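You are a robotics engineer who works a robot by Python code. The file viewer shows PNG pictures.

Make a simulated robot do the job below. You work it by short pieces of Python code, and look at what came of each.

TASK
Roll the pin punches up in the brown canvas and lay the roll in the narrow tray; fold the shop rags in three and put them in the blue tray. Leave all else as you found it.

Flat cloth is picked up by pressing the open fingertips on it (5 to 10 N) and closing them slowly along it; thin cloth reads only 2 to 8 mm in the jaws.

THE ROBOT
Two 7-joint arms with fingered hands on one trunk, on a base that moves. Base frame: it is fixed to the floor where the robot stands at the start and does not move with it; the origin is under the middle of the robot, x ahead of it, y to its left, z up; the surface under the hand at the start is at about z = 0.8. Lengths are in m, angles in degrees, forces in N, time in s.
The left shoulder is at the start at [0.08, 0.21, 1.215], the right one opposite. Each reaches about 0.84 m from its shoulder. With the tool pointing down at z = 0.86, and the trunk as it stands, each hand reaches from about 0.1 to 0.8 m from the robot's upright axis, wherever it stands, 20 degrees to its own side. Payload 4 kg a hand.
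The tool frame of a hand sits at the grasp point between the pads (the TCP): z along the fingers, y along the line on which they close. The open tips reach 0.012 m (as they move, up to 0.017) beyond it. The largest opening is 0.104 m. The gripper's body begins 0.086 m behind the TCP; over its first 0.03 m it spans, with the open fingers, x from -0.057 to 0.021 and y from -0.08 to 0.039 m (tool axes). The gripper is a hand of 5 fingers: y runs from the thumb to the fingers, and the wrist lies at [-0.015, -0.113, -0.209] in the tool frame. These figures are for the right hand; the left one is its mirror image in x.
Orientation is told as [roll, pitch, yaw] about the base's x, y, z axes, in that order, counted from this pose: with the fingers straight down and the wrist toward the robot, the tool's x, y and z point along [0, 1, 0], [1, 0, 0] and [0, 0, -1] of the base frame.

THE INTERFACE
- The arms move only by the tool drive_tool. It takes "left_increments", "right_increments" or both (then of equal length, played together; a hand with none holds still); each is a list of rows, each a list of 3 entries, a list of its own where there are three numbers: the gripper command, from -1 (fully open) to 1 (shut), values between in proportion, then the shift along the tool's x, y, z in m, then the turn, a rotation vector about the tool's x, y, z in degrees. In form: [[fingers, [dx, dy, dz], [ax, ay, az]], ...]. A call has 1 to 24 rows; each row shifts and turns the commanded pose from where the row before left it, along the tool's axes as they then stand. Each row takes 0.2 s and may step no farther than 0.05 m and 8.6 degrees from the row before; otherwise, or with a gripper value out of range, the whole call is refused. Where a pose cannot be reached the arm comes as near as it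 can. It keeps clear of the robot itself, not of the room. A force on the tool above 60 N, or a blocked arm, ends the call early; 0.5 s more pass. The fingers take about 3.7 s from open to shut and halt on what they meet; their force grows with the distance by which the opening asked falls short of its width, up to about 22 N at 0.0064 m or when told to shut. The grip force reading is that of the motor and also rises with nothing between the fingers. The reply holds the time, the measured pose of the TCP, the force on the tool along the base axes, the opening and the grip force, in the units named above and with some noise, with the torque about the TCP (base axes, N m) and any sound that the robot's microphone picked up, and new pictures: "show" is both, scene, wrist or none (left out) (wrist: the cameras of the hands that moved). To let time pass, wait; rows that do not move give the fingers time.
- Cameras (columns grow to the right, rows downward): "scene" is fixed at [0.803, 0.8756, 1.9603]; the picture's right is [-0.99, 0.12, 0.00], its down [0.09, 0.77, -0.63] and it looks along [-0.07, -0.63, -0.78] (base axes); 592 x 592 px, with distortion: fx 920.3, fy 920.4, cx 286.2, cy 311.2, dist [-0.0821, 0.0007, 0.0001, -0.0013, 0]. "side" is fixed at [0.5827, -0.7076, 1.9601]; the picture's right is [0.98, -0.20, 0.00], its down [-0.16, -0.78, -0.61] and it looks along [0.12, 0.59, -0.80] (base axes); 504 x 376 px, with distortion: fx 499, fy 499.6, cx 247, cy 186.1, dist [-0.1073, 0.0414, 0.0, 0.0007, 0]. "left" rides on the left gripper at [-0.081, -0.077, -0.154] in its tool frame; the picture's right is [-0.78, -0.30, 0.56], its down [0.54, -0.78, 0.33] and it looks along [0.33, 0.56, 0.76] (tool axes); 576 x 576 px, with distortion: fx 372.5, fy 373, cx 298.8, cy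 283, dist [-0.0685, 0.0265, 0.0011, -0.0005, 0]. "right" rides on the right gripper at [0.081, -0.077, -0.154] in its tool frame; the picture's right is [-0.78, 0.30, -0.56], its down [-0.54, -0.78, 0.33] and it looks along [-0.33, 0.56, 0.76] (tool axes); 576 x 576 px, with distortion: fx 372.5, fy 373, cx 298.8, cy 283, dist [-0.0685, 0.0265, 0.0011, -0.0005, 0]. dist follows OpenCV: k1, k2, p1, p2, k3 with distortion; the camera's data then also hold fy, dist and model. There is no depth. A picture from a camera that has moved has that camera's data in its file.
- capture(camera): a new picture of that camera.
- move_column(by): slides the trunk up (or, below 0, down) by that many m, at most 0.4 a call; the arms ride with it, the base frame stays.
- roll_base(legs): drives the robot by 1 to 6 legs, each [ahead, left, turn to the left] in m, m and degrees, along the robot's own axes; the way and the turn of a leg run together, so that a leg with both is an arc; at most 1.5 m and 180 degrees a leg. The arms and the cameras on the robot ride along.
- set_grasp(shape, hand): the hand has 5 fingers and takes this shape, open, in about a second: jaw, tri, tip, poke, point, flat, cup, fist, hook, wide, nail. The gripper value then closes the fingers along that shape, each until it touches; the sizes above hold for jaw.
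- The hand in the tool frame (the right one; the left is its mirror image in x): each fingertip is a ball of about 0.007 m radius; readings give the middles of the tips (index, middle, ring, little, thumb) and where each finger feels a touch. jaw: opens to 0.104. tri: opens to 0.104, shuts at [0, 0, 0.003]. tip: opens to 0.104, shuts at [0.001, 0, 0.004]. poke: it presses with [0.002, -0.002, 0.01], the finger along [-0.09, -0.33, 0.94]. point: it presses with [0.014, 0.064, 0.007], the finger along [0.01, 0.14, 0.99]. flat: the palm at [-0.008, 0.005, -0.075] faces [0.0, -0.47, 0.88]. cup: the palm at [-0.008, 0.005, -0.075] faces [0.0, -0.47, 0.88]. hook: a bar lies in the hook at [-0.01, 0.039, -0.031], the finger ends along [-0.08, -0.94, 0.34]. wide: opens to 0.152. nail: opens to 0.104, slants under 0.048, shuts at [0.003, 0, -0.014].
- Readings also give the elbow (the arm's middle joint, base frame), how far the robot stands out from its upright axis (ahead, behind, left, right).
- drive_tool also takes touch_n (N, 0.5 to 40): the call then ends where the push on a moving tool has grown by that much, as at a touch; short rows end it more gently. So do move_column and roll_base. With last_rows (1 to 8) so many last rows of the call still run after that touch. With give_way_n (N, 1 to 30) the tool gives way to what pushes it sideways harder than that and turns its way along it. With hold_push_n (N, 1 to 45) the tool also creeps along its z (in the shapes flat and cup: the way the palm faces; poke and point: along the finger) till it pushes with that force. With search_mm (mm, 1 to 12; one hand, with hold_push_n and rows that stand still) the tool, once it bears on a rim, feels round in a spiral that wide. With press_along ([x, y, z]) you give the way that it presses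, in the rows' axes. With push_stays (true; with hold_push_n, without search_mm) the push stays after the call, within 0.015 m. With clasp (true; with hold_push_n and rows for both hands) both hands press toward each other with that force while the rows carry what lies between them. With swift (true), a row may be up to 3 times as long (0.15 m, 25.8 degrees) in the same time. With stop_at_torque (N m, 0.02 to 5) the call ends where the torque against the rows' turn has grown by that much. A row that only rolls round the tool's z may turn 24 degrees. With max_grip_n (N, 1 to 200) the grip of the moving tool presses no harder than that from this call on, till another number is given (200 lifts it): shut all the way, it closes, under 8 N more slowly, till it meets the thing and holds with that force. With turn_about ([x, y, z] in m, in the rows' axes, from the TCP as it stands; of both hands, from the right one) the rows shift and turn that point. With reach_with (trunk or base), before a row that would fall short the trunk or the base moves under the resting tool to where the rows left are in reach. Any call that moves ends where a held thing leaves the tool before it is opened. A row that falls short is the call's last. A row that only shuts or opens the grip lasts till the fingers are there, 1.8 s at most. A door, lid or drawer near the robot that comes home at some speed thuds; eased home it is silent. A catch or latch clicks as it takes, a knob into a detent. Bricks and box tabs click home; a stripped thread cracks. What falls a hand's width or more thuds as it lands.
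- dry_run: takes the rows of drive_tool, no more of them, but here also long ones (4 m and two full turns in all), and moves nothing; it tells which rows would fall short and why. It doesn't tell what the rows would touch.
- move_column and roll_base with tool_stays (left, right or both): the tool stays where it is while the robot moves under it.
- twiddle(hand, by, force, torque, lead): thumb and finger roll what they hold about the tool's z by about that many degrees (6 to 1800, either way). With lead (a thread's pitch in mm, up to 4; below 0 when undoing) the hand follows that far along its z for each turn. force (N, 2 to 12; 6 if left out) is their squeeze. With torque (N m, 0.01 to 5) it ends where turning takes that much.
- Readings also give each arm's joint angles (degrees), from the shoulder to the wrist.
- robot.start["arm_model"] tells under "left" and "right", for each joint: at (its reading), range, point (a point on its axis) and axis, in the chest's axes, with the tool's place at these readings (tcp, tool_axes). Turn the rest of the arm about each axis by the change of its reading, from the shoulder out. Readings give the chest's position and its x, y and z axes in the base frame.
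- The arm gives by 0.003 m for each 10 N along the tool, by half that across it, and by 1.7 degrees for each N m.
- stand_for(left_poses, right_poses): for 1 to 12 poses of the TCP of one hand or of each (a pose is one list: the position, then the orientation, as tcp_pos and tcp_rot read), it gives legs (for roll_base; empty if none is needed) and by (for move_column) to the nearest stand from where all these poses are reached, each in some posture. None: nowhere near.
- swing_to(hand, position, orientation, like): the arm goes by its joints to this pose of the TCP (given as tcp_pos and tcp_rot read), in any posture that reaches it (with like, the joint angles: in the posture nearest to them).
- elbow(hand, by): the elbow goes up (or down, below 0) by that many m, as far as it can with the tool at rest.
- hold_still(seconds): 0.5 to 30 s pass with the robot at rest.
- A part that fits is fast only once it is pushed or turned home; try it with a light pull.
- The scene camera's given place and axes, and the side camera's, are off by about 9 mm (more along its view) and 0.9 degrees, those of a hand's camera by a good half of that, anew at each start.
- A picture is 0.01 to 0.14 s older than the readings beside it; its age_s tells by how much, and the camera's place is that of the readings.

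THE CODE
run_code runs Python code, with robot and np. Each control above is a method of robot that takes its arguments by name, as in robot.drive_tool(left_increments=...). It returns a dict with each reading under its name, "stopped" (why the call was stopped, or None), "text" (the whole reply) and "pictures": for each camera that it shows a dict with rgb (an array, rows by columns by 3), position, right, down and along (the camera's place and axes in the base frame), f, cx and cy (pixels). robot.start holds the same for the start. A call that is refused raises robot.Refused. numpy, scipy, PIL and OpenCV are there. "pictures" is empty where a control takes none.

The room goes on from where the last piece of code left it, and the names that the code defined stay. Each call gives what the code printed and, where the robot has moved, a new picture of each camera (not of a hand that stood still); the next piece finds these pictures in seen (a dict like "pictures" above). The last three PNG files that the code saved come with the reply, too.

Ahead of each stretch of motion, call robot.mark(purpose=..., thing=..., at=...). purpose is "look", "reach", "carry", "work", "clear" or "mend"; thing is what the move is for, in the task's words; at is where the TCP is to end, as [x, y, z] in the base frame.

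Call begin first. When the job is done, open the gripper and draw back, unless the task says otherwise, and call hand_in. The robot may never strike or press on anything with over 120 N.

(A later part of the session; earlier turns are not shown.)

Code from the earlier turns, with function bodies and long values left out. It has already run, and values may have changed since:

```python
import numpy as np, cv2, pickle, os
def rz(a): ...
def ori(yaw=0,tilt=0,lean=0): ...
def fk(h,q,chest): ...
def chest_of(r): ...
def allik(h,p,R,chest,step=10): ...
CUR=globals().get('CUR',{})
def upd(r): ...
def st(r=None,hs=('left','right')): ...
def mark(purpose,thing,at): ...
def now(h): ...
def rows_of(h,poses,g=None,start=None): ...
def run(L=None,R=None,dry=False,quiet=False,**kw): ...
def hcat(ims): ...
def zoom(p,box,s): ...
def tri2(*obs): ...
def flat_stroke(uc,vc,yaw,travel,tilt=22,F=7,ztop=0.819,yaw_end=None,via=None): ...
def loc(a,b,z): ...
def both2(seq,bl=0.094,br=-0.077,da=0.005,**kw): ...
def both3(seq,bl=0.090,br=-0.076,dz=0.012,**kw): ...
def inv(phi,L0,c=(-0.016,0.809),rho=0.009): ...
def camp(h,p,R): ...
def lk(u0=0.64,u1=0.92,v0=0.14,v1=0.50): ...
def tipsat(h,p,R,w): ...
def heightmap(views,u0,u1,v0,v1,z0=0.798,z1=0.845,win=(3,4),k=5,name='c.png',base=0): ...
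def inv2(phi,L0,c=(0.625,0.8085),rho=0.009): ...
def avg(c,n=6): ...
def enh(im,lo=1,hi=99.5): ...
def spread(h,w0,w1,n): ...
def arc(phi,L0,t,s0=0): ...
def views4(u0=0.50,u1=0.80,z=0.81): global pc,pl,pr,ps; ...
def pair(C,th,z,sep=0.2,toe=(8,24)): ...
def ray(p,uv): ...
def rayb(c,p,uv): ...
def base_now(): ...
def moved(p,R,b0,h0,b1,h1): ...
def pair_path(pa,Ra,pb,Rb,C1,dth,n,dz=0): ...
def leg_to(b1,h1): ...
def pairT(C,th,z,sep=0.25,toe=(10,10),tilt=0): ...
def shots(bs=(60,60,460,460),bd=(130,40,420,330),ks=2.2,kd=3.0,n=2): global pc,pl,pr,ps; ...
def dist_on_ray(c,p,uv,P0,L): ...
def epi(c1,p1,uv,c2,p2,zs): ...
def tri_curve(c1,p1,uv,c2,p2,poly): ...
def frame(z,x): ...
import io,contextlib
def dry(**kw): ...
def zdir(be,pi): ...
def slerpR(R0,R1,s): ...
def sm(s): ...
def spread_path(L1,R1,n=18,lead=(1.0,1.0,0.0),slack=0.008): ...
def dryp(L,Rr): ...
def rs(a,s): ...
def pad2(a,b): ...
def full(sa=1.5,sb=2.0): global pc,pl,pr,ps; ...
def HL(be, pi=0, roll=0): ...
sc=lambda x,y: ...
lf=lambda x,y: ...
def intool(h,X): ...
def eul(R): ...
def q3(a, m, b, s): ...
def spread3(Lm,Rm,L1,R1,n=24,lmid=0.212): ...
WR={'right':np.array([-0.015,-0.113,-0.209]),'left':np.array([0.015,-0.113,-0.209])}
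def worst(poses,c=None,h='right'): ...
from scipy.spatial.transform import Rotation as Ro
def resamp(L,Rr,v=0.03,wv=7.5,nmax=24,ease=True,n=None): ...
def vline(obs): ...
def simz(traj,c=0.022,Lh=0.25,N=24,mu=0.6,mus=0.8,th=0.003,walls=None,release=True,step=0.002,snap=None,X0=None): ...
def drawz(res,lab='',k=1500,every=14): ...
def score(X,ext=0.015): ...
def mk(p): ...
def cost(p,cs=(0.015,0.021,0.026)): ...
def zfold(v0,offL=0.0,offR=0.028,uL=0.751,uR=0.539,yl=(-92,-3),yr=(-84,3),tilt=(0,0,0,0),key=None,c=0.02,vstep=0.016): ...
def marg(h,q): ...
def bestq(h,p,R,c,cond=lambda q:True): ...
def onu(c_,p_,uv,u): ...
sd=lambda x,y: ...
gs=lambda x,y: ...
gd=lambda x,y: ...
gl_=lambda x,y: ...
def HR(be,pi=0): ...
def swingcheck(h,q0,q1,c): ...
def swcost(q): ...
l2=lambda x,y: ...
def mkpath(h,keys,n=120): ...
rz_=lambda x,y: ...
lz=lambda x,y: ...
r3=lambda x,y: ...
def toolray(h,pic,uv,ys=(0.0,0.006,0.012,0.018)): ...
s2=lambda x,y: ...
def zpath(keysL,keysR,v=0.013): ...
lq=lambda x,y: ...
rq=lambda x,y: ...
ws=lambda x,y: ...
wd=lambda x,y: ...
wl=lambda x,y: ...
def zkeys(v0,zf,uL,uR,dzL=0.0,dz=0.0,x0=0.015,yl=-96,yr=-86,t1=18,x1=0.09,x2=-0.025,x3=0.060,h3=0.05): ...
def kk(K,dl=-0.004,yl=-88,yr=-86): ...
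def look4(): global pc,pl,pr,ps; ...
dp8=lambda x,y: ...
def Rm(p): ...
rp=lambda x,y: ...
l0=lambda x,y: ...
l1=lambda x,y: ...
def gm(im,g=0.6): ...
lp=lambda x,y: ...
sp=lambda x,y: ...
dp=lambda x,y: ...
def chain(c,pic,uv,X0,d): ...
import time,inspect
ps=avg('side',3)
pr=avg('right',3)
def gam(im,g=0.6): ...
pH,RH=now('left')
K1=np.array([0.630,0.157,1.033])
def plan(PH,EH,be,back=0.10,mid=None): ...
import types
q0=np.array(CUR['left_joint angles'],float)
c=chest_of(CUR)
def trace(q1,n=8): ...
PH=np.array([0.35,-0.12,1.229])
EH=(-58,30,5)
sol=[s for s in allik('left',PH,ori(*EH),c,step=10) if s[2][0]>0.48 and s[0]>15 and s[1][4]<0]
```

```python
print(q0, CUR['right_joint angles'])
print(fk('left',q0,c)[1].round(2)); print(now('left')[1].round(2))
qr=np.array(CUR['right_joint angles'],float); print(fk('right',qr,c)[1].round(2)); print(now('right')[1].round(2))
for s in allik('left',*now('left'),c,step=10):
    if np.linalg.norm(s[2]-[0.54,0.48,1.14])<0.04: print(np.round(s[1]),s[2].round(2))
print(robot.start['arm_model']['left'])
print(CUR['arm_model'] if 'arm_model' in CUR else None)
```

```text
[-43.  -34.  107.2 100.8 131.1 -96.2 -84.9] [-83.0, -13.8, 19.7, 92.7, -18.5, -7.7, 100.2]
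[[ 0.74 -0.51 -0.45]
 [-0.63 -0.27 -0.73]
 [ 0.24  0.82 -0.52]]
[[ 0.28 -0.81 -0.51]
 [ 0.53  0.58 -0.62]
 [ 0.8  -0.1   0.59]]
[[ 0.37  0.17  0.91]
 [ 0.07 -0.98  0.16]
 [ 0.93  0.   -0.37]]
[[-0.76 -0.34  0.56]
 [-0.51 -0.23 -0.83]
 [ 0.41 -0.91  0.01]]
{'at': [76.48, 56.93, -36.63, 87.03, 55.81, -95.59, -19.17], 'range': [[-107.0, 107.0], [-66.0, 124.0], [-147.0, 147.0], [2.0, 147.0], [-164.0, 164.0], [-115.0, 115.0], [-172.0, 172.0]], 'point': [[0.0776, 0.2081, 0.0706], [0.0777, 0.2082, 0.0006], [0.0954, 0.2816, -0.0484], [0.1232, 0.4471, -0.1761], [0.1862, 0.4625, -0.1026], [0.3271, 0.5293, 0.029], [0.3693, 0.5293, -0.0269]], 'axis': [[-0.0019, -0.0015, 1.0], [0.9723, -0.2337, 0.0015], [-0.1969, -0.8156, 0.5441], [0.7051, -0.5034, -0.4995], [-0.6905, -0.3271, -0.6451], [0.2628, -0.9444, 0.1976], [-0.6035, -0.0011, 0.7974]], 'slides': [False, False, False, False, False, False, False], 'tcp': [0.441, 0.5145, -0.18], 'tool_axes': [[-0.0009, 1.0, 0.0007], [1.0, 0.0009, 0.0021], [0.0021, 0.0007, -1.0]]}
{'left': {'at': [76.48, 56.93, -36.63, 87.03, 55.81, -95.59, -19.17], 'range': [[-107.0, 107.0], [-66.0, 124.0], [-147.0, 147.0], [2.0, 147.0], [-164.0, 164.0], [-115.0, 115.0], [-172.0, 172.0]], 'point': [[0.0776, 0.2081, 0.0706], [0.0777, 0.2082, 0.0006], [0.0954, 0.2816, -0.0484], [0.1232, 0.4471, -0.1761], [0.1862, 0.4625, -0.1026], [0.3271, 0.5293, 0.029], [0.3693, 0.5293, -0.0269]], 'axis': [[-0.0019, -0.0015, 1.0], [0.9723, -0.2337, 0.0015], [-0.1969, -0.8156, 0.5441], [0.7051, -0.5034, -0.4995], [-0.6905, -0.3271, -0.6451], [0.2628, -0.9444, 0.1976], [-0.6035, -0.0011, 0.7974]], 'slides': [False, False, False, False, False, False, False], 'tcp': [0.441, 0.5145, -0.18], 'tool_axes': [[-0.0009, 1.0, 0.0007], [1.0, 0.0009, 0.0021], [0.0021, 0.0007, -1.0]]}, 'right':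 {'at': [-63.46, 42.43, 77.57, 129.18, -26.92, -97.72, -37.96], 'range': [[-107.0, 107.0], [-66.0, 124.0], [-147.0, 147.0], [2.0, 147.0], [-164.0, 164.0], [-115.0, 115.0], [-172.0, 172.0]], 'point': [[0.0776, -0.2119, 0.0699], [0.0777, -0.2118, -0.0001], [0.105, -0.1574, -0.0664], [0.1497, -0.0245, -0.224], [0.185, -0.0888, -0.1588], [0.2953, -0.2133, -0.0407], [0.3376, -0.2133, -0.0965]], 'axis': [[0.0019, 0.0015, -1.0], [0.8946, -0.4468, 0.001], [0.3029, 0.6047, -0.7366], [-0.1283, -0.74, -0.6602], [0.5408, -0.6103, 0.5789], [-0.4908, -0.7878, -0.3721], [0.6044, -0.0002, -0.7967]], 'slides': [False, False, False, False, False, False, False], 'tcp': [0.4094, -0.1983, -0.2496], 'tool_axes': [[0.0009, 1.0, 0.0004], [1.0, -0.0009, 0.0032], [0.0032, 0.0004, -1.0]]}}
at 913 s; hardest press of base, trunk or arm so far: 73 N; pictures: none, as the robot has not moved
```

```python
import dis
def gl_names(co):
    s={i.argval for i in dis.get_instructions(co) if i.opname=='LOAD_GLOBAL'}
    for k_ in co.co_consts:
        if isinstance(k_,types.CodeType): s|=gl_names(k_)
    return s
import builtins
used={}
for n_,f_ in list(globals().items()):
    if isinstance(f_,types.FunctionType) and f_.__globals__ is globals():
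        for x_ in gl_names(f_.__code__):
            if not hasattr(builtins,x_) and not isinstance(globals().get(x_),(types.FunctionType,types.ModuleType)): used.setdefault(x_,[]).append(n_)
print({a:b[:5] for a,b in used.items()})
R0=np.array([[0,1,0],[1,0,0],[0,0,-1.0]])
print(now('left')[1].round(2)); print(ori(-152,55,25).round(2)); print(now('right')[1].round(2)); st()
```

```text
{'RB': ['W', 'B', 'rpy', 'pose_of', 'chest_of'], 'Rot': ['rx', 'ry', 'rz', 'rpy', 'pose_of'], 'R0': ['ori', 'rpy', 'pose_of', 'st'], 'AM': ['fk', 'ik', 'allik'], 'Slerp': ['track', 'path', 'slerpR'], 'LOG': ['upd'], 'CUR': ['upd', 'st', 'now', 'tips', 'cap'], 'robot': ['mark', 'run', 'cap'], 'GR': ['rows_of', 'run'], 'PICS': ['cap', 'gp'], 'CAL': ['fix', 'ba'], 'IM': ['ba'], 'FLAT': ['ba'], 'CN': ['ba'], 'KN': ['ba'], 'OB': ['ba'], 'ZT_prior': ['ba'], 'O': ['loc'], 'YA': ['loc', 'both2', 'both3'], 'TIPS_R': ['tipsat'], 'P': ['arc'], 'pl': ['views4', 'full', 'look4'], 'pc': ['views4', 'shots', 'full', 'look4'], 'pr': ['views4', 'full', 'look4'], 'ps': ['views4', 'shots', 'full', 'look4'], 'WR': ['worst', 'swingcheck'], 'Ro': ['resamp', 'swcost'], 'ZF': ['zfold'], 'RG': ['marg'], 'RGr': ['marg'], 'Pp': ['swcost'], 'Rg': ['swcost'], 'q0': ['swcost', 'trace'], 'c': ['swcost', 'trace'], 'uR': ['kk'], 'uL': ['kk'], 'zf': ['kk'], 'v0': ['kk'], 'K1': ['plan'], 'pH': ['plan']}
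[[ 0.73 -0.5  -0.45]
 [-0.63 -0.27 -0.72]
 [ 0.24  0.82 -0.52]]
[[ 0.73 -0.51 -0.46]
 [-0.64 -0.27 -0.72]
 [ 0.24  0.82 -0.52]]
[[ 0.37  0.17  0.91]
 [ 0.07 -0.99  0.16]
 [ 0.93  0.   -0.38]]
t 909.0 stopped None
  left p [0.6058 0.1379 1.2293] lean,tilt,yaw [  24.9   55.  -151.6] F [ 2.7  1.1 -2.5] w 0.0 gf 17.2 q [-43. -34. 107. 101. 131. -96. -85.] el [0.54 0.48 1.14]
  right p [0.4249 0.1431 1.005 ] lean,tilt,yaw [ 67.9   0.1 -80.1] F [-3.   1.8  1.2] w 0.0286 gf 0.0 q [-83. -14.  20.  93. -18.  -8. 100.] el [-0.06  0.35  1.1 ]
  > stops so far: 3
at 913 s; hardest press of base, trunk or arm so far: 73 N; pictures: none, as the robot has not moved
```

```python
_run0=run
def run(L=None,R=None,dry=False,quiet=False,**kw):
    assert np.allclose(R0,[[0,1,0],[1,0,0],[0,0,-1]])
    return _run0(L,R,dry=dry,quiet=quiet,**kw)
def test(PH,EH,be,bs=((-75,10),(-90,10),(-100,10))):
    L_,R_=plan(PH,EH,be); k=np.array(PH)+rz(EH[0]+152)@(K1-pH)
    print(len(L_),PH,EH,'move:',dryp(L_,R_)[:170])
    L_=L_[1::2]+[L_[-1]]; R_=R_[1::2]+[R_[-1]]
    for b2,pi in bs:
        Rg=HR(b2,pi); pg=k-Rg@np.array([-0.019,0.005,-0.013])
        L2=L_+[L_[-1]]*3; R2=R_+[(pg-Rg[:,2]*0.06,Rg),(pg-Rg[:,2]*0.03,Rg),(pg,Rg)]
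        print('    ',b2,pi,dryp(L2,R2)[:150])
test([0.36,-0.12,1.229],(-55,30,5),-75)
test([0.33,-0.15,1.229],(-62,30,5),-75)
test([0.38,-0.15,1.229],(-55,45,10),-75)
```

```text
19 [0.36, -0.12, 1.229] (-55, 30, 5) move: left hand would fall short: row 13, 14, 15, 16, 17, 18, 19 (row 13: joint 1 at its end (1 is at the shoulder); short by 0.021 m and 4.0 degrees; another posture of the ar
     -75 10 left hand would fall short: row 7, 8, 9, 10, 11, 12, 13 (row 7: joint 1 at its end (1 is at the shoulder); short by 0.045 m and 9.0 degrees; another p
     -90 10 left hand would fall short: row 7, 8, 9, 10, 11, 12, 13 (row 7: joint 1 at its end (1 is at the shoulder); short by 0.045 m and 9.0 degrees; another p
     -100 10 left hand would fall short: row 7, 8, 9, 10, 11, 12, 13 (row 7: joint 1 at its end (1 is at the shoulder); short by 0.045 m and 9.0 degrees; another p
20 [0.33, -0.15, 1.229] (-62, 30, 5) move: left hand would fall short: row 12, 13, 14, 15, 16, 17, 18, 19, 20 (row 12: joint 1 at its end (1 is at the shoulder); short by 0.005 m and 1.0 degrees; another posture o
     -75 10 left hand would fall short: row 6, 7, 8, 9, 10, 11, 12, 13, 14 (row 6: joint 1 at its end (1 is at the shoulder); short by 0.005 m and 1.0 degrees; an
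     -90 10 left hand would fall short: row 6, 7, 8, 9, 10, 11, 12, 13, 14 (row 6: joint 1 at its end (1 is at the shoulder); short by 0.005 m and 1.0 degrees; an
     -100 10 left hand would fall short: row 6, 7, 8, 9, 10, 11, 12, 13, 14 (row 6: joint 1 at its end (1 is at the shoulder); short by 0.005 m and 1.0 degrees; an
18 [0.38, -0.15, 1.229] (-55, 45, 10) move: left hand would fall short: row 17 (row 17: the arm would meet the robot's body; short by 0.025 m and 4.0 degrees; another posture of the arm reaches the last pose; with 
     -75 10 left hand would fall short: row 9 (row 9: the arm would meet the robot's body; short by 0.038 m and 7.0 degrees; another posture of the arm reaches th
     -90 10 left hand would fall short: row 9 (row 9: the arm would meet the robot's body; short by 0.038 m and 7.0 degrees; another posture of the arm reaches th
     -100 10 left hand would fall short: row 9 (row 9: the arm would meet the robot's body; short by 0.038 m and 7.0 degrees; another posture of the arm reaches th
at 913 s; hardest press of base, trunk or arm so far: 73 N; pictures: scene, side
```

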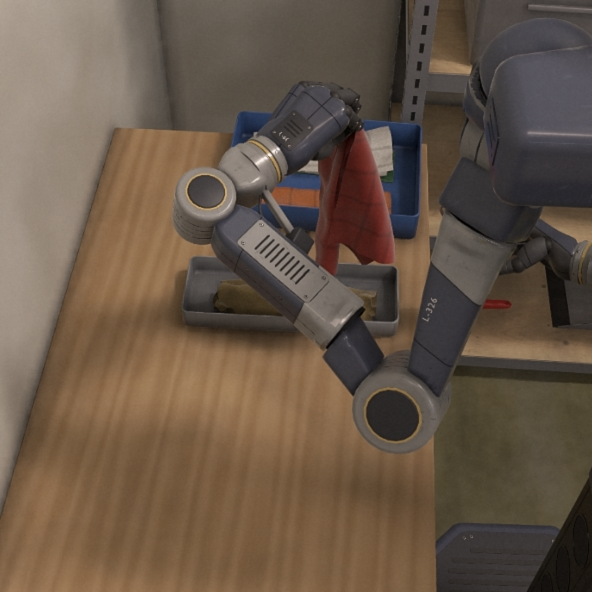

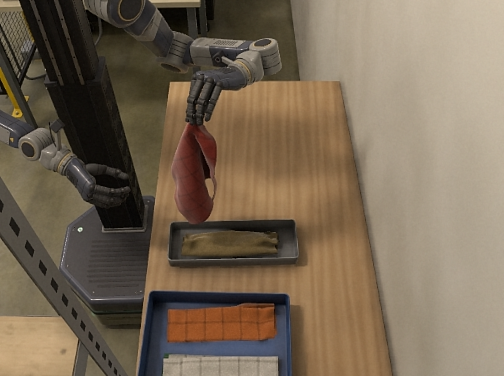

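```python
def sols(h,p,R,step=6):
    return allik(h,np.array(p),R,chest_of(CUR),step=step)
def follow(h,poses,qs):
    q=np.array(qs,float); out=[]
    for p,R in poses:
        S=[s for s in sols(h,p,R) if s[0]>0]
        s=min(S,key=lambda s:np.sum((s[1]-q)**2)); q=s[1]; out.append(s)
    return out
PH=np.array([0.35,-0.13,1.229]); EH=(-58,30,5)
Lp=mkpath('left',[([0.56,-0.04,1.235],(-108,42,15)),(PH,EH)],n=14)
out=follow('left',Lp,q0)
for (p,R),s in zip(Lp,out): print(p.round(3),eul(R).round(),round(s[0]),s[1].round(),s[2].round(2))
goal=[s for s in sols('left',PH,ori(*EH),10) if s[2][0]>0.48 and s[0]>15 and s[1][4]<0]
def swing(qa,qb,n=8):
    o=[fk('left',qa+(qb-qa)*s,c) for s in np.linspace(0,1,n+1)]
    return [(x[0].round(2).tolist(),eul(x[1]).round().tolist()) for x in o]
for i in (6,8,9):
    print('from',i,out[i][1].round(),'to',goal[2][1].round())
    for x in swing(out[i][1],goal[2][1],6): print('    ',x)
```

```text
[0.604 0.104 1.231] [-145.   53.   23.] 27 [-45. -33. 107. 105. 125. -88. -82.] [0.54 0.47 1.13]
[0.6   0.072 1.232] [-138.   51.   22.] 34 [-47. -32. 105. 109. 118. -78. -79.] [0.54 0.46 1.13]
[0.594 0.042 1.233] [-132.   49.   20.] 33 [-49. -31. 102. 114. 110. -69. -73.] [0.54 0.46 1.13]
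[0.586 0.015 1.234] [-125.   47.   19.] 28 [-52. -30.  99. 119.  99. -60. -65.] [0.55 0.45 1.13]
[ 0.576 -0.01   1.235] [-118.   45.   17.] 24 [-56. -30.  97. 123.  85. -52. -53.] [0.56 0.44 1.13]
[ 0.566 -0.031  1.235] [-112.   43.   16.] 21 [-64. -25.  99. 126.  65. -51. -39.] [0.55 0.42 1.12]
[ 0.554 -0.048  1.235] [-105.   41.   14.] 18 [-75. -20. 104. 129.  45. -53. -26.] [0.54 0.39 1.11]
[ 0.537 -0.064  1.235] [-98.  39.  13.] 17 [-88. -21. 105. 130.  24. -55.  -8.] [0.55 0.37 1.11]
[ 0.515 -0.08   1.234] [-91.  38.  12.] 2 [-105.  -23.  109.  129.    4.  -62.   10.] [0.56 0.34 1.11]
[ 0.489 -0.094  1.234] [-85.  36.  10.] 20 [-58.  26.  66. 127. -15. -62. -23.] [0.33 0.29 1.12]
[ 0.459 -0.106  1.233] [-78.  34.   9.] 25 [-65.  33.  64. 122. -35. -59. -12.] [0.3  0.29 1.13]
[ 0.425 -0.117  1.232] [-71.  33.   8.] 32 [-71.  41.  63. 115. -55. -57.   1.] [0.26 0.3  1.16]
[ 0.389 -0.125  1.231] [-65.  31.   6.] 34 [-73.  45.  58. 107. -71. -60.  16.] [0.25 0.3  1.17]
[ 0.35  -0.13   1.229] [-58.  30.   5.] 33 [-74.  50.  56.  97. -85. -64.  31.] [0.23 0.29 1.19]
Traceback (most recent call last):
  File "code366", line 18, in <module>
    print('from',i,out[i][1].round(),'to',goal[2][1].round())
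                                          ~~~~^^^
IndexError: list index out of range
at 913 s; hardest press of base, trunk or arm so far: 73 N; pictures: none, as the robot has not moved
```

```python
for PH,EH in (([0.35,-0.13,1.229],(-58,30,5)),([0.38,-0.15,1.229],(-58,45,10))):
    print(PH,EH)
    for s in sols('left',PH,ori(*EH),15):
        if s[0]>3: print('  ',round(s[0]),s[1].round(),s[2].round(2))
    k=np.array(PH)+rz(EH[0]+152)@(K1-pH)
    for be in (-80,-95):
        Rg=HR(be,10); pg=k-Rg@np.array([-0.019,0.005,-0.013]); print(' right',be,'wrist',(pg+Rg@WR['right']).round(2),'cam',(pg+Rg@[0.081,-0.077,-0.154]).round(2),'left wrist',(np.array(PH)+ori(*EH)@WR['left']).round(2),'lcam',(np.array(PH)+ori(*EH)@[-0.081,-0.077,-0.154]).round(2))
        for s in sols('right',pg,Rg,30):
            if s[0]>3: print('     ',round(s[0]),s[1].round(),s[2].round(2))
```

```text
[0.35, -0.13, 1.229] (-58, 30, 5)
   5 [  -2.   46.  -48.   97.  -35. -110.   56.] [0.46 0.14 1.17]
   5 [  -2.   46.  -48.   97.  145.  110. -124.] [0.46 0.14 1.17]
   7 [  11.   99. -106.   97.   39. -108.  113.] [0.53 0.06 1.44]
   7 [  11.   99. -106.   97. -141.  108.  -67.] [0.53 0.06 1.44]
   15 [   7.  109. -117.   97.   51. -100.  121.] [0.5  0.07 1.5 ]
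   15 [   7.  109. -117.   97. -129.  100.  -59.] [0.5  0.07 1.5 ]
   5 [  -0.  119. -130.   97.   62.  -91.  128.] [0.47 0.09 1.55]
   5 [  -0.  119. -130.   97. -118.   91.  -52.] [0.47 0.09 1.55]
   8 [-73. 116. 125.  97. 135. -28. 117.] [0.19 0.28 1.53]
   8 [-73. 116. 125.  97. -45.  28. -63.] [0.19 0.28 1.53]
   18 [-79. 106. 113.  97. -13.  22. -86.] [0.16 0.3  1.48]
   8 [ -82.   95.  103.   97. -156.  -23.   64.] [0.15 0.32 1.42]
   25 [ -82.   95.  103.   97.   24.   23. -116.] [0.15 0.32 1.42]
   23 [ -84.   84.   93.   97. -128.  -30.   45.] [0.15 0.33 1.36]
   23 [ -84.   84.   93.   97.   52.   30. -135.] [0.15 0.33 1.36]
   24 [ -83.   73.   83.   97. -110.  -40.   35.] [0.16 0.33 1.3 ]
   24 [ -83.   73.   83.   97.   70.   40. -145.] [0.16 0.33 1.3 ]
   4 [  99.  -62. -108.   97.  -98.  -51.   31.] [0.18 0.32 1.25]
   4 [  99.  -62. -108.   97.   82.   51. -149.] [0.18 0.32 1.25]
   26 [-81.  62.  72.  97. -98. -51.  31.] [0.18 0.32 1.25]
   23 [ -81.   62.   72.   97.   82.   51. -149.] [0.18 0.32 1.25]
   32 [-75.  52.  59.  97. -87. -62.  31.] [0.22 0.3  1.2 ]
   23 [ -75.   52.   59.   97.   93.   62. -149.] [0.22 0.3  1.2 ]
   41 [-66.  43.  42.  97. -78. -73.  32.] [0.26 0.27 1.16]
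   24 [ -66.   43.   42.   97.  102.   73. -148.] [0.26 0.27 1.16]
   31 [-51.  38.  21.  97. -69. -84.  35.] [0.31 0.24 1.14]
   27 [ -51.   38.   21.   97.  111.   84. -145.] [0.31 0.24 1.14]
   21 [-32.  36.  -4.  97. -59. -94.  40.] [0.36 0.21 1.14]
   21 [ -32.   36.   -4.   97.  121.   94. -140.] [0.36 0.21 1.14]
   12 [ -15.   39.  -28.   97.  -48. -103.   47.] [0.41 0.17 1.15]
   12 [ -15.   39.  -28.   97.  132.  103. -133.] [0.41 0.17 1.15]
 right -80 wrist [0.41 0.1  1.07] cam [0.39 0.03 1.16] left wrist [0.24 0.04 1.35] lcam [ 0.2  -0.06  1.32]
      9 [  98.  -51.  -93.   39. -155.  -65. -159.] [0.26 0.33 1.2 ]
      9 [ 98. -51. -93.  39.  25.  65.  21.] [0.26 0.33 1.2 ]
      9 [ -82.   51.   87.   39. -155.  -65. -159.] [0.26 0.33 1.2 ]
      25 [-82.  51.  87.  39.  25.  65.  21.] [0.26 0.33 1.2 ]
      5 [100. -61. -66.  39.  -8.  63.  32.] [0.29 0.31 1.25]
      27 [-80.  61. 114.  39.  -8.  63.  32.] [0.29 0.31 1.25]
      8 [ -73.   69.  139.   39.  139.  -67. -139.] [0.3  0.27 1.3 ]
      8 [-73.  69. 139.  39. -41.  67.  41.] [0.3  0.27 1.3 ]
      15 [ -37.   62. -119.   39.   23. -100. -144.] [0.18 0.11 1.26]
      7 [ -37.   62. -119.   39. -157.  100.   36.] [0.18 0.11 1.26]
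      13 [ -34.   53.  -92.   39.   -8. -102. -154.] [0.15 0.13 1.21]
      9 [ -37.   43.  -62.   39.  -38.  -98. -163.] [0.13 0.17 1.17]
      17 [-37.  43. -62.  39. 142.  98.  17.] [0.13 0.17 1.17]
      25 [-48.  36. -25.  39. 114.  90.  11.] [0.14 0.22 1.14]
      35 [-65.  36.  17.  39.  85.  80.   9.] [0.17 0.28 1.14]
      4 [ 103.  -42. -125.   39. -124.  -71. -167.] [0.22 0.31 1.16]
      4 [ 103.  -42. -125.   39.   56.   71.   13.] [0.22 0.31 1.16]
      5 [ -77.   42.   55.   39. -124.  -71. -167.] [0.22 0.31 1.16]
      30 [-77.  42.  55.  39.  56.  71.  13.] [0.22 0.31 1.16]
 right -95 wrist [0.46 0.07 1.07] cam [0.42 0.01 1.16] left wrist [0.24 0.04 1.35] lcam [ 0.2  -0.06  1.32]
[0.38, -0.15, 1.229] (-58, 45, 10)
   20 [ -5.  35. -41.  93. -59. -95.  55.] [0.45 0.18 1.14]
   20 [  -5.   35.  -41.   93.  121.   95. -125.] [0.45 0.18 1.14]
   11 [   6.   44.  -59.   93.  -47. -104.   61.] [0.49 0.15 1.17]
   11 [   6.   44.  -59.   93.  133.  104. -119.] [0.49 0.15 1.17]
   4 [  11.   54.  -74.   93.  -34. -111.   70.] [0.52 0.12 1.21]
   4 [  11.   54.  -74.   93.  146.  111. -110.] [0.52 0.12 1.21]
   7 [   2.  105. -128.   93.   41. -108.  126.] [0.48 0.06 1.48]
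   7 [   2.  105. -128.   93. -139.  108.  -54.] [0.48 0.06 1.48]
   6 [  -6.  113. -141.   93.   54. -100.  133.] [0.44 0.07 1.52]
   6 [  -6.  113. -141.   93. -126.  100.  -47.] [0.44 0.07 1.52]
   7 [-63. 113. 140.  93. 107. -48. 142.] [0.2  0.23 1.52]
   7 [-63. 113. 140.  93. -73.  48. -38.] [0.2  0.23 1.52]
   19 [-71. 105. 127.  93. 122. -38. 136.] [0.17 0.26 1.48]
   19 [-71. 105. 127.  93. -58.  38. -44.] [0.17 0.26 1.48]
   21 [-77.  95. 116.  93. 143. -30. 123.] [0.15 0.29 1.43]
   29 [-77.  95. 116.  93. -37.  30. -57.] [0.15 0.29 1.43]
   27 [-80.  85. 105.  93.  -8.  26. -79.] [0.15 0.31 1.37]
   8 [ -82.   75.   95.   93. -156.  -28.   78.] [0.16 0.32 1.31]
   25 [ -82.   75.   95.   93.   24.   28. -102.] [0.16 0.32 1.31]
   25 [ -82.   64.   85.   93. -131.  -34.   60.] [0.18 0.32 1.26]
   25 [ -82.   64.   85.   93.   49.   34. -120.] [0.18 0.32 1.26]
   7 [ 100.  -53. -107.   93. -113.  -43.   51.] [0.21 0.32 1.21]
   7 [ 100.  -53. -107.   93.   67.   43. -129.] [0.21 0.32 1.21]
   27 [ -80.   53.   73.   93. -113.  -43.   51.] [0.21 0.32 1.21]
   27 [ -80.   53.   73.   93.   67.   43. -129.] [0.21 0.32 1.21]
   33 [ -74.   43.   59.   93. -100.  -54.   47.] [0.25 0.3  1.17]
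   33 [ -74.   43.   59.   93.   80.   54. -133.] [0.25 0.3  1.17]
   44 [-63.  35.  40.  93. -89. -64.  46.] [0.3  0.28 1.14]
   38 [ -63.   35.   40.   93.   91.   64. -134.] [0.3  0.28 1.14]
   40 [-45.  30.  14.  93. -79. -75.  47.] [0.35 0.25 1.12]
   39 [ -45.   30.   14.   93.  101.   75. -133.] [0.35 0.25 1.12]
   29 [-23.  30. -15.  93. -69. -86.  50.] [0.4  0.22 1.12]
   29 [ -23.   30.  -15.   93.  111.   86. -130.] [0.4  0.22 1.12]
 right -80 wrist [0.44 0.08 1.07] cam [0.42 0.01 1.16] left wrist [0.24 0.03 1.3 ] lcam [ 0.21 -0.08  1.27]
      7 [ -70.   54.   80.   21. -157.  -73. -157.] [0.26 0.28 1.21]
      19 [-70.  54.  80.  21.  23.  73.  23.] [0.26 0.28 1.21]
      19 [-70.  60. 109.  21.  -8.  72.  28.] [0.28 0.27 1.24]
      10 [ -66.   64.  137.   21.  141.  -74. -147.] [0.29 0.24 1.27]
      10 [-66.  64. 137.  21. -39.  74.  33.] [0.29 0.24 1.27]
      6 [ -50.   65. -141.   21.   51.  -89. -145.] [0.23 0.15 1.28]
      6 [ -50.   65. -141.   21. -129.   89.   35.] [0.23 0.15 1.28]
      19 [ -46.   60. -114.   21.   22.  -92. -149.] [0.21 0.14 1.25]
      6 [ -46.   60. -114.   21. -158.   92.   31.] [0.21 0.14 1.25]
      17 [ -45.   55.  -85.   21.   -8.  -93. -155.] [0.19 0.15 1.22]
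      12 [ -47.   50.  -54.   21.  -38.  -91. -160.] [0.18 0.18 1.19]
      19 [-47.  50. -54.  21. 142.  91.  20.] [0.18 0.18 1.19]
      9 [ -53.   47.  -20.   21.  -67.  -86. -163.] [0.19 0.21 1.17]
      19 [-53.  47. -20.  21. 113.  86.  17.] [0.19 0.21 1.17]
      8 [ -61.   46.   15.   21.  -96.  -81. -164.] [0.21 0.24 1.17]
      19 [-61.  46.  15.  21.  84.  81.  16.] [0.21 0.24 1.17]
      10 [ -67.   49.   48.   21. -126.  -76. -162.] [0.23 0.27 1.18]
      19 [-67.  49.  48.  21.  54.  76.  18.] [0.23 0.27 1.18]
 right -95 wrist [0.49 0.05 1.07] cam [ 0.45 -0.01  1.16] left wrist [0.24 0.03 1.3 ] lcam [ 0.21 -0.08  1.27]
at 913 s; hardest press of base, trunk or arm so far: 73 N; pictures: none, as the robot has not moved
```

```python
rp_=lambda x,y:((x-979)/2.8,110+y/2.8)
sp_=lambda x,y:(155+(x-720)/8.4,110+y/8.4)
cp_=lambda x,y:(295+x/6,115+y/6)
print('K2 guess',tri2(('right',pr,rp_(1712,600)),('side',ps,sp_(1040,957))))
print('K2 guess b',tri2(('right',pr,rp_(1712,600)),('side',ps,sp_(1100,945))))
for a in ((1530,465),(1572,618),(1390,485),(1330,320)):
    for b in ((1103,803),(1020,715),(1025,540),(950,860),(920,722)):
        X,e=tri2(('right',pr,rp_(*a)),('side',ps,sp_(*b))); 
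        print(a,b,X.round(3),np.round(e,4),round(np.linalg.norm(X-pH),3))
for b in ((1040,957),(1100,945),(1205,770),(1235,640)):
    o,d=rayb('side',ps,sp_(*b))
    print(b,[(o+d*(z-o[2])/d[2]).round(3).tolist() for z in (0.9,0.93,0.96,1.0)])
```

```text
K2 guess (array([0.5857, 0.0841, 0.9066]), [0.0012, 0.0012])
K2 guess b (array([0.5993, 0.0849, 0.9015]), [0.008, 0.008])
(1530, 465) (1103, 803) [0.61  0.086 0.982] [0.0025 0.0025] 0.252
(1530, 465) (1020, 715) [0.584 0.1   0.999] [0.0076 0.0076] 0.235
(1530, 465) (1025, 540) [0.575 0.123 1.02 ] [0.0297 0.0297] 0.212
(1530, 465) (950, 860) [0.575 0.082 0.987] [0.0153 0.0153] 0.25
(1530, 465) (920, 722) [0.56  0.102 1.005] [0.0003 0.0003] 0.231
(1572, 618) (1103, 803) [0.606 0.116 0.939] [0.0022 0.0022] 0.291
(1572, 618) (1020, 715) [0.58  0.128 0.961] [0.0076 0.0076] 0.27
(1572, 618) (1025, 540) [0.571 0.15  0.986] [0.0305 0.0305] 0.246
(1572, 618) (950, 860) [0.57  0.11  0.948] [0.0162 0.0162] 0.284
(1572, 618) (920, 722) [0.555 0.128 0.97 ] [0.0006 0.0006] 0.264
(1390, 485) (1103, 803) [0.619 0.099 0.998] [0.0189 0.0189] 0.235
(1390, 485) (1020, 715) [0.593 0.112 1.012] [0.0118 0.0118] 0.219
(1390, 485) (1025, 540) [0.586 0.134 1.031] [0.0115 0.0115] 0.2
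(1390, 485) (950, 860) [0.582 0.094 1.003] [0.0346 0.0346] 0.232
(1390, 485) (920, 722) [0.568 0.113 1.018] [0.0181 0.0181] 0.216
(1330, 320) (1103, 803) [0.623 0.07  1.041] [0.0202 0.0202] 0.201
(1330, 320) (1020, 715) [0.598 0.085 1.052] [0.0133 0.0133] 0.186
(1330, 320) (1025, 540) [0.592 0.107 1.067] [0.0092 0.0092] 0.166
(1330, 320) (950, 860) [0.587 0.068 1.042] [0.0352 0.0352] 0.201
(1330, 320) (920, 722) [0.573 0.088 1.054] [0.0193 0.0193] 0.185
(1040, 957) [[0.586, 0.09, 0.9], [0.589, 0.07, 0.93], [0.592, 0.051, 0.96], [0.597, 0.025, 1.0]]
(1100, 945) [[0.604, 0.093, 0.9], [0.607, 0.074, 0.93], [0.609, 0.054, 0.96], [0.613, 0.028, 1.0]]
(1205, 770) [[0.635, 0.158, 0.9], [0.637, 0.137, 0.93], [0.639, 0.115, 0.96], [0.641, 0.087, 1.0]]
(1235, 640) [[0.644, 0.209, 0.9], [0.645, 0.186, 0.93], [0.647, 0.163, 0.96], [0.649, 0.133, 1.0]]
at 913 s; hardest press of base, trunk or arm so far: 73 N; pictures: none, as the robot has not moved
```

```python
K2=np.array([0.586,0.084,0.907]); OFF=np.array([-0.016,0.004,-0.011])
def planB(PH,dy,be,pi,back=0.07,tl=55,ln=25):
    PH=np.array(PH); k=PH+rz(dy)@(K2-pH); Rg=HR(be,pi); pg=k-Rg@OFF
    Lp=mkpath('left',[(PH,(-151.6+dy,tl,ln))],n=60)
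    pa,Ra=now('right'); pR=pg-Rg[:,2]*back
    Rp=[(pa+(pR-pa)*(i+1)/60,slerpR(Ra,Rg,(i+1)/60)) for i in range(60)]
    with contextlib.redirect_stdout(io.StringIO()): L_,R_=resamp(Lp,Rp,v=0.02,wv=6)
    return L_,R_,pg,Rg
for PH,dy,be,pi in [([0.56,0.13,1.34],0,-15,-30),([0.54,0.13,1.36],0,-15,-35),([0.54,0.13,1.36],0,-15,-45),([0.52,0.15,1.36],0,-15,-40),([0.56,0.15,1.38],0,-15,-40),([0.56,0.15,1.38],10,-10,-40)]:
    L_,R_,pg,Rg=planB(PH,dy,be,pi)
    print(PH,dy,be,pi,len(L_),'wrist',(pg+Rg@WR['right']).round(2),'m',round(bestq('right',pg,Rg,c)[0]),dryp(L_+[L_[-1]]*2,R_+[(pg-Rg[:,2]*0.035,Rg),(pg,Rg)])[:260])
```

```text
[0.56, 0.13, 1.34] 0 -15 -30 11 wrist [0.4  0.23 0.92] m -99 right hand would fall short: row 13 (row 13: joint 4 at its end (1 is at the shoulder); short by 0.035 m and 0.0 degrees; the last pose is in reach with the trunk moved by -0.1 m; with reach_with the 
[0.54, 0.13, 1.36] 0 -15 -35 12 wrist [0.39 0.23 0.92] m -99 OK
[0.54, 0.13, 1.36] 0 -15 -45 13 wrist [0.41 0.23 0.9 ] m -99 right hand would fall short: row 11, 12, 13 (row 11: joint 4 at its end (1 is at the shoulder); short by 0.003 m and 3.0 degrees; the last pose is in reach with the trunk moved by -0.15 m; with reach_
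[0.52, 0.15, 1.36] 0 -15 -40 13 wrist [0.38 0.25 0.91] m -99 right hand would fall short: row 13 (row 13: joint 4 at its end (1 is at the shoulder); short by 0.002 m and 3.0 degrees; the last pose is in reach with the trunk moved by -0.1 m; with reach_with the 
[0.56, 0.15, 1.38] 0 -15 -40 13 wrist [0.42 0.25 0.93] m -99 right hand would fall short: row 13 (row 13: joint 4 at its end (1 is at the shoulder); short by 0.003 m and 3.0 degrees; the last pose is in reach with the trunk moved by -0.1 m; with reach_with the 
[0.56, 0.15, 1.38] 10 -10 -40 12 wrist [0.42 0.24 0.93] m -99 right hand would fall short: row 12 (row 12: joint 4 at its end (1 is at the shoulder); short by 0.005 m and 3.0 degrees; the last pose is in reach with the trunk moved by -0.1 m; with reach_with the
at 913 s; hardest press of base, trunk or arm so far: 73 N; pictures: scene, side
```

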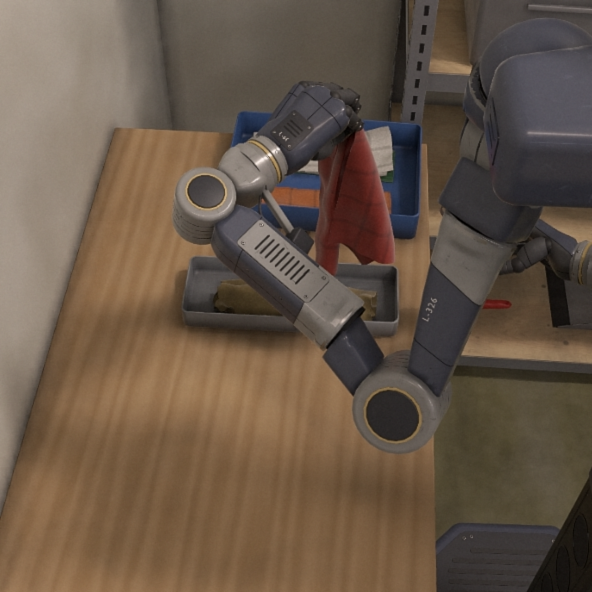

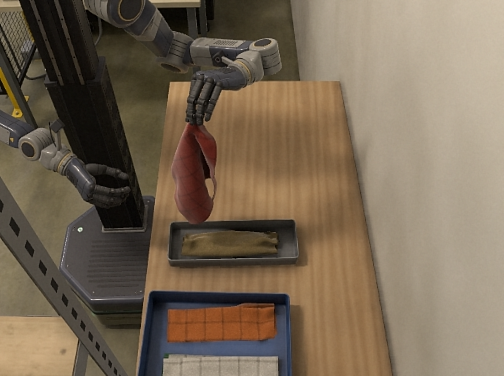

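```python
def seq(keys,step=30):
    out=[]; 
    for (pa,Ra),(pb,Rb) in zip(keys[:-1],keys[1:]):
        n_=max(1,int(np.ceil(np.degrees(np.linalg.norm(Ro.from_matrix(Ra.T@Rb).as_rotvec()))/step)))
        out+=[(np.array(pa)+(np.array(pb)-pa)*(i+1)/n_,slerpR(Ra,Rb,(i+1)/n_)) for i in range(n_)]
    return out
def dry1(h,poses):
    with contextlib.redirect_stdout(io.StringIO()):
        r=run(rows_of('left',poses) if h=='left' else None,rows_of('right',poses) if h=='right' else None,dry=True)
    t=[x for x in r['text'].split('\n') if 'fingertips' not in x]; return 'OK' if 'every row' in t[0] else t[0][:260]
for PH,dy,be,pi in [([0.55,0.12,1.42],0,-15,-35),([0.55,0.10,1.44],0,-15,-40),([0.53,0.12,1.42],0,-15,-40)]:
    L_,R_,pg,Rg=planB(PH,dy,be,pi)
    print(PH,dy,be,pi,len(L_),'wrist',(pg+Rg@WR['right']).round(2),'m',round(bestq('right',pg,Rg,c)[0]),dryp(L_+[L_[-1]]*2,R_+[(pg-Rg[:,2]*0.035,Rg),(pg,Rg)])[:260])
    keys=[now('right'),(pg-Rg[:,2]*0.07,Rg),(pg,Rg),([0.50,0.02,1.25],ori(-40,30,-10)),([0.54,0.06,1.18],ori(-86,0,5)),([0.54,0.0,1.05],ori(-86,17,5)),([0.54,0.09,0.94],ori(-86,0,5)),([0.54,0.0,0.905],ori(-86,5,5))]
    S=seq(keys); print('   right seq',len(S),dry1('right',S))
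```

```text
[0.55, 0.12, 1.42] 0 -15 -35 12 wrist [0.4  0.22 0.98] m 30 OK
   right seq 14 OK
[0.55, 0.1, 1.44] 0 -15 -40 13 wrist [0.41 0.2  0.99] m 26 OK
   right seq 14 OK
[0.53, 0.12, 1.42] 0 -15 -40 13 wrist [0.39 0.22 0.97] m 28 OK
   right seq 14 OK
at 913 s; hardest press of base, trunk or arm so far: 73 N; pictures: scene, side
```

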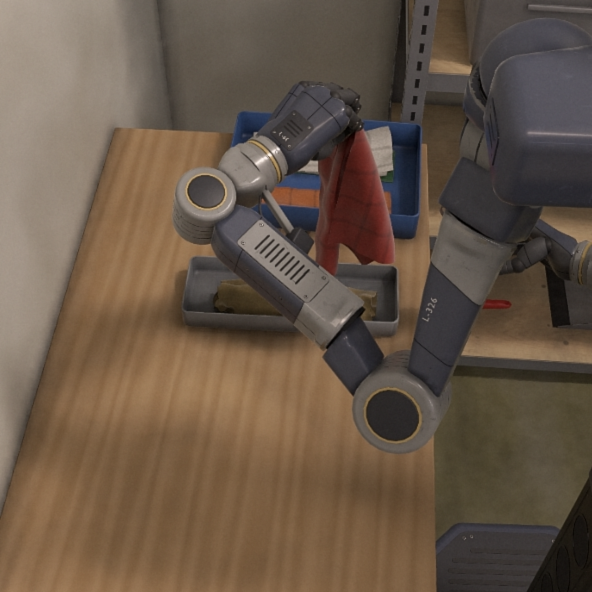

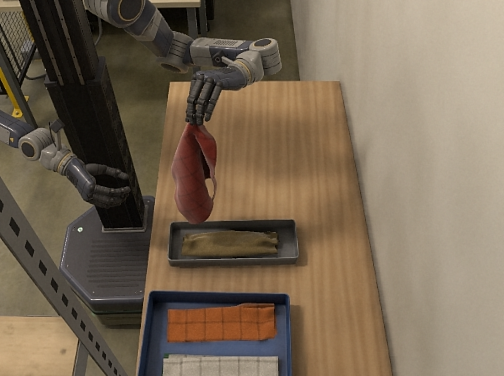

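```python
L_,R_,pg,Rg=planB([0.55,0.11,1.43],0,-15,-38)
print(dryp(L_,R_), pg.round(3))
mark('mend','red shop rag',R_[-1][0])
r=run(rows_of('left',L_),rows_of('right',R_)); assert r['stopped'] is None
upd(robot.hold_still(seconds=1.0)); full()
```

```text
OK [0.53  0.06  1.127]
t 916.1 stopped None
  left p [0.5508 0.1109 1.4299] lean,tilt,yaw [  25.    55.  -151.6] F [ 0.3 -1.3 -3. ] w 0.0 gf 17.0 q [-62. -59. 132. 118. 145. -69. -54.] el [0.66 0.47 1.22]
  right p [0.477  0.0759 1.0846] lean,tilt,yaw [ 127.9   -0.1 -104.8] F [-5.4  5.5  3.3] w 0.0286 gf 0.0 q [-49.  25. -53.  33.  69.  83.  76.] el [0.11 0.25 1.11]
  > stops so far: 3
at 918 s; hardest press of base, trunk or arm so far: 73 N; pictures: scene, right, left, side, a.png, b.png
```

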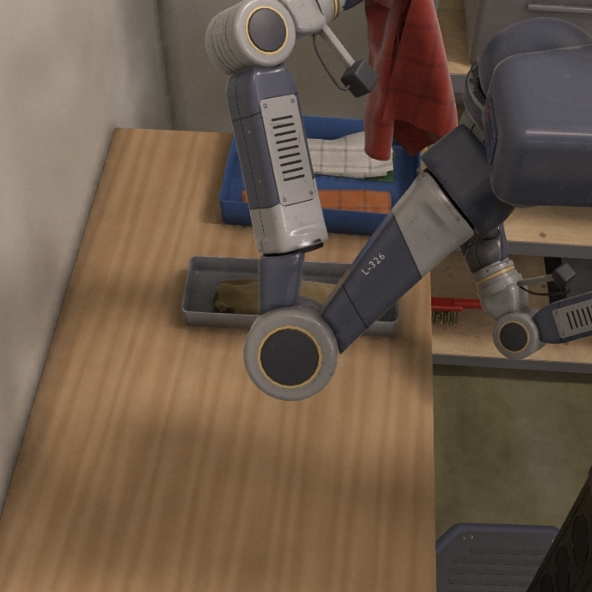

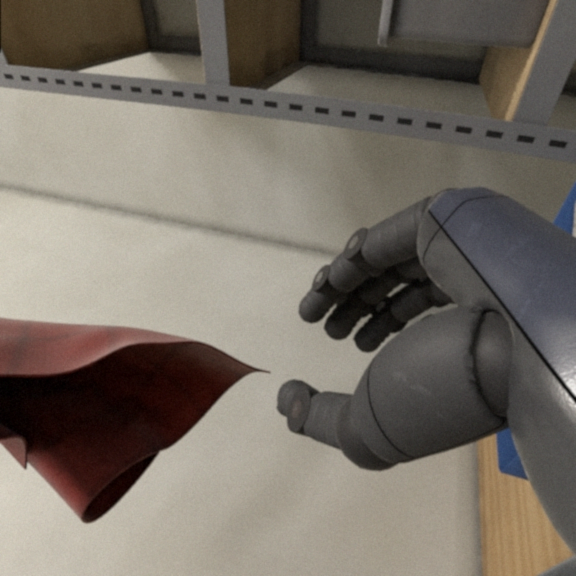

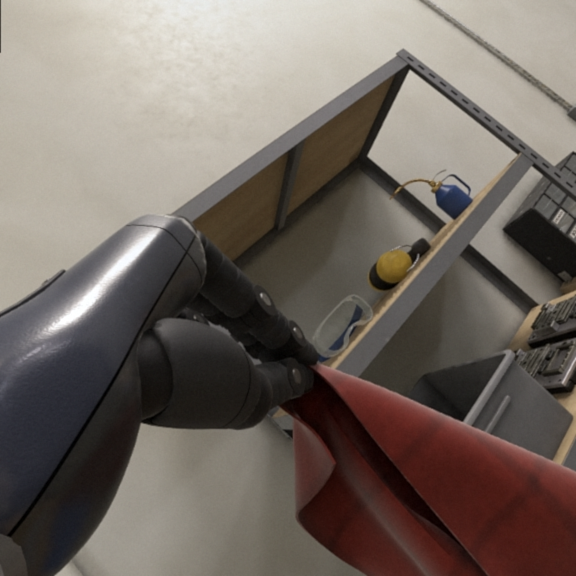

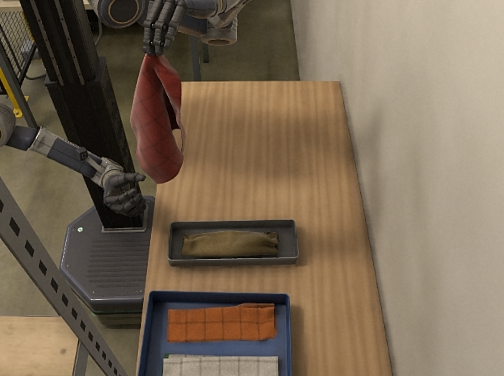

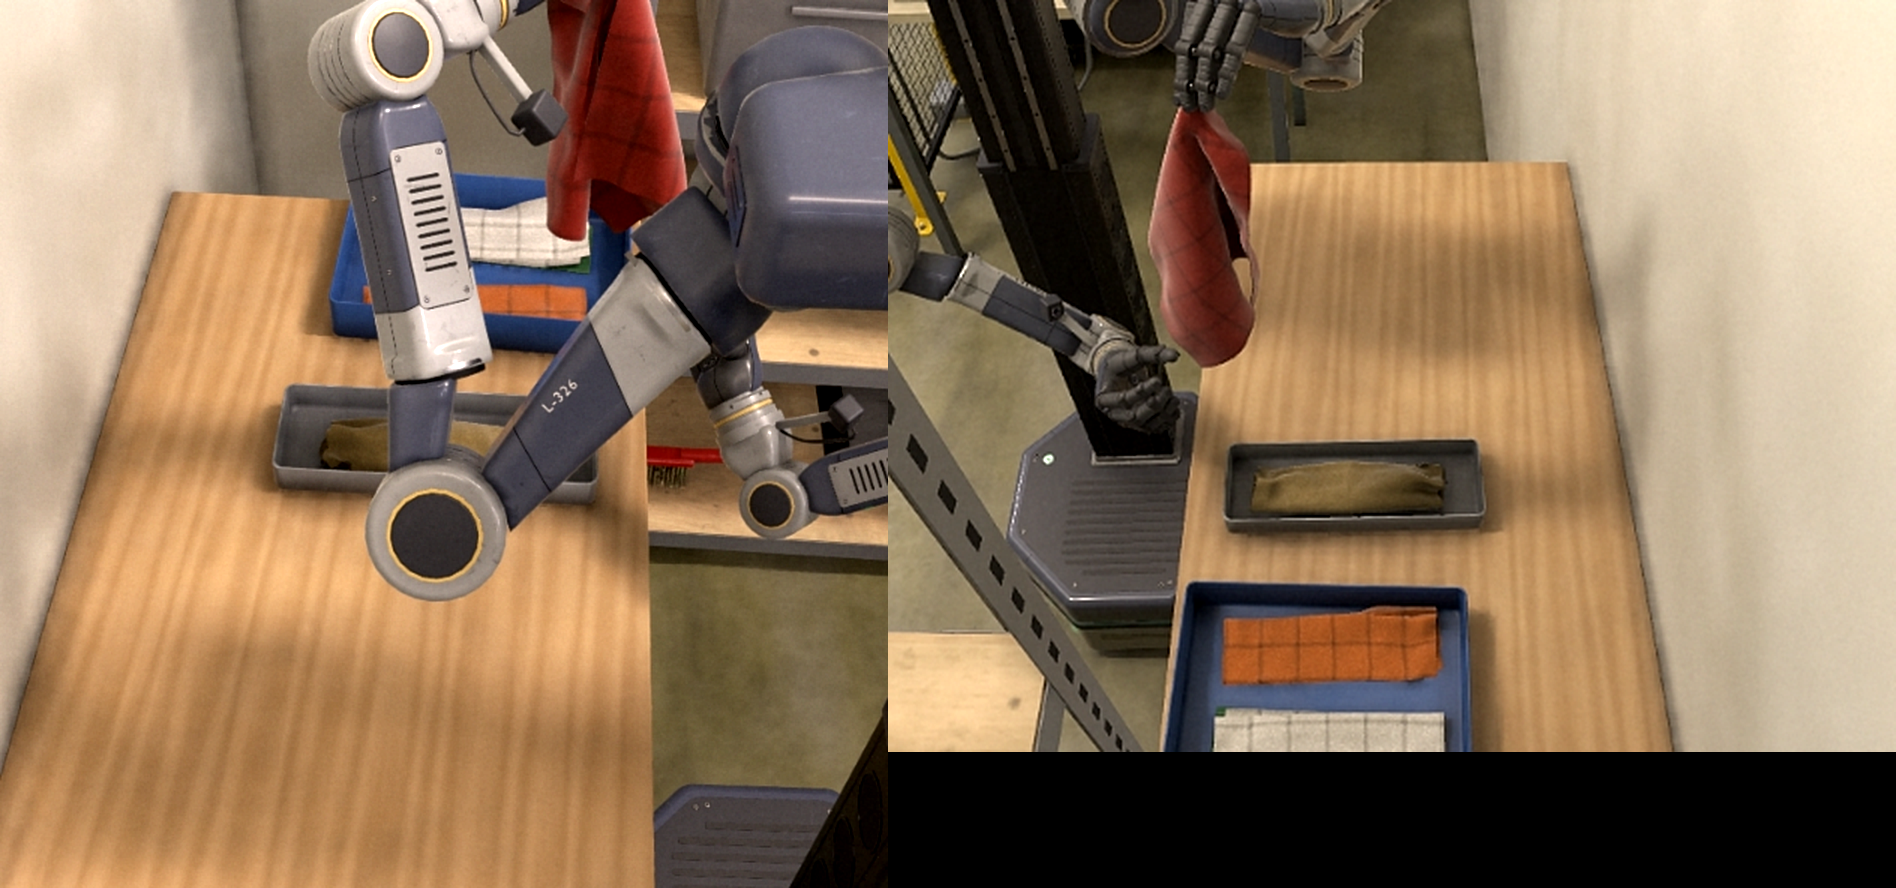

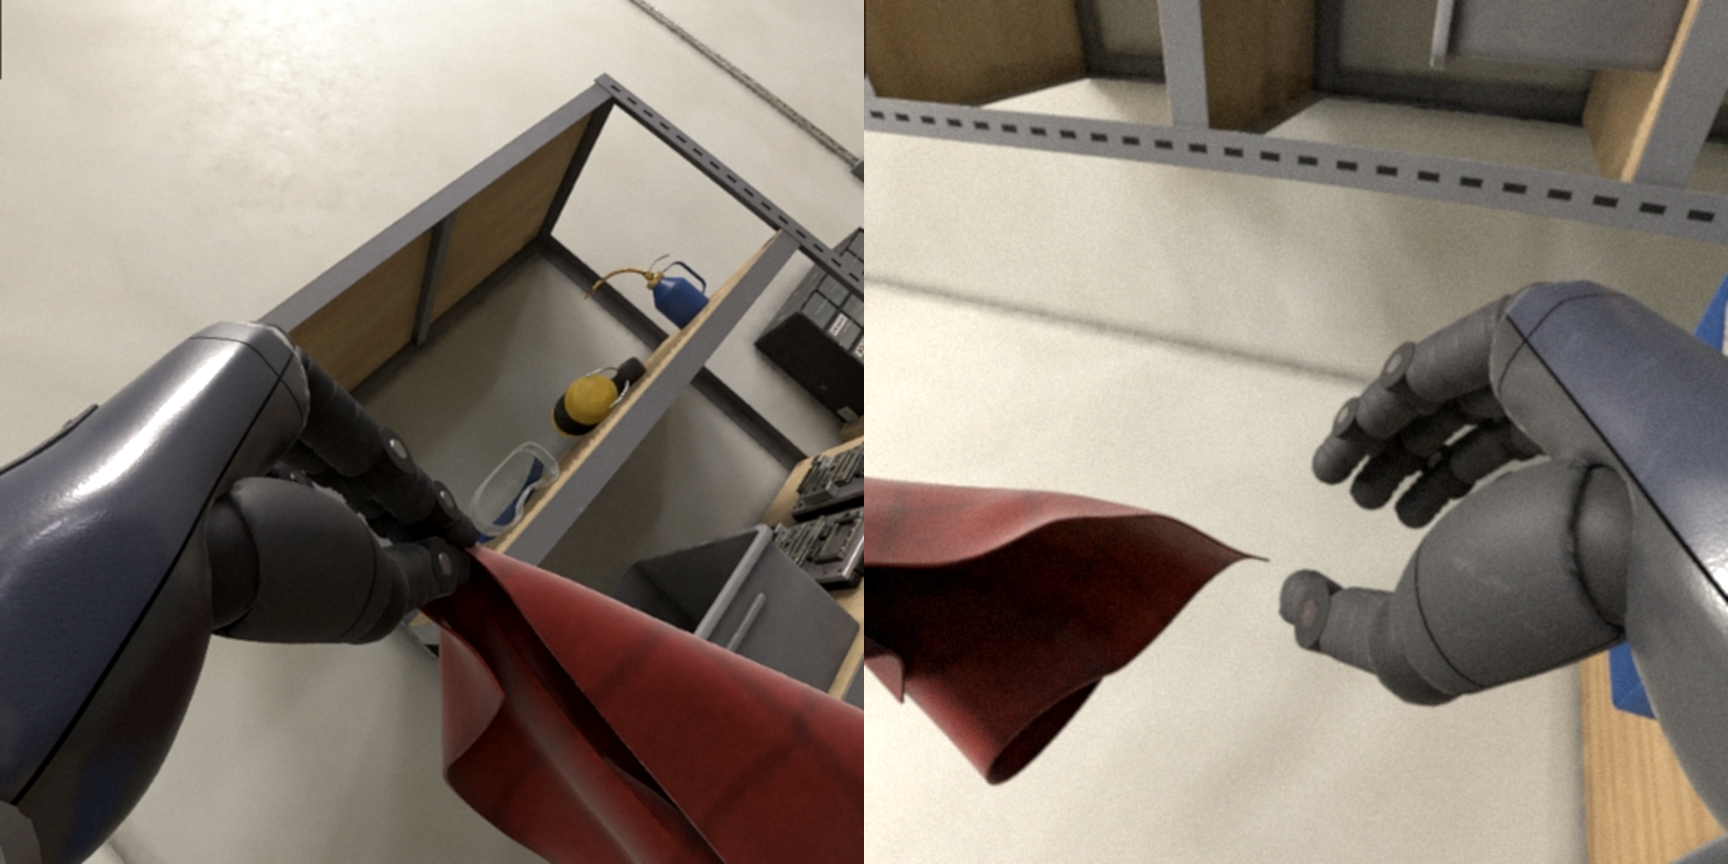

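```python
ps=avg('side',3); pr=avg('right',2); pc=avg('scene',2)
hcat([enh(zoom(ps,(115,100,200,200),9)),gam(enh(zoom(pr,(100,280,330,510),4)))]).save('a.png')
enh(zoom(pc,(350,0,470,180),6)).save('b.png')
```

```text
at 918 s; hardest press of base, trunk or arm so far: 73 N; pictures: a.png, b.png
```

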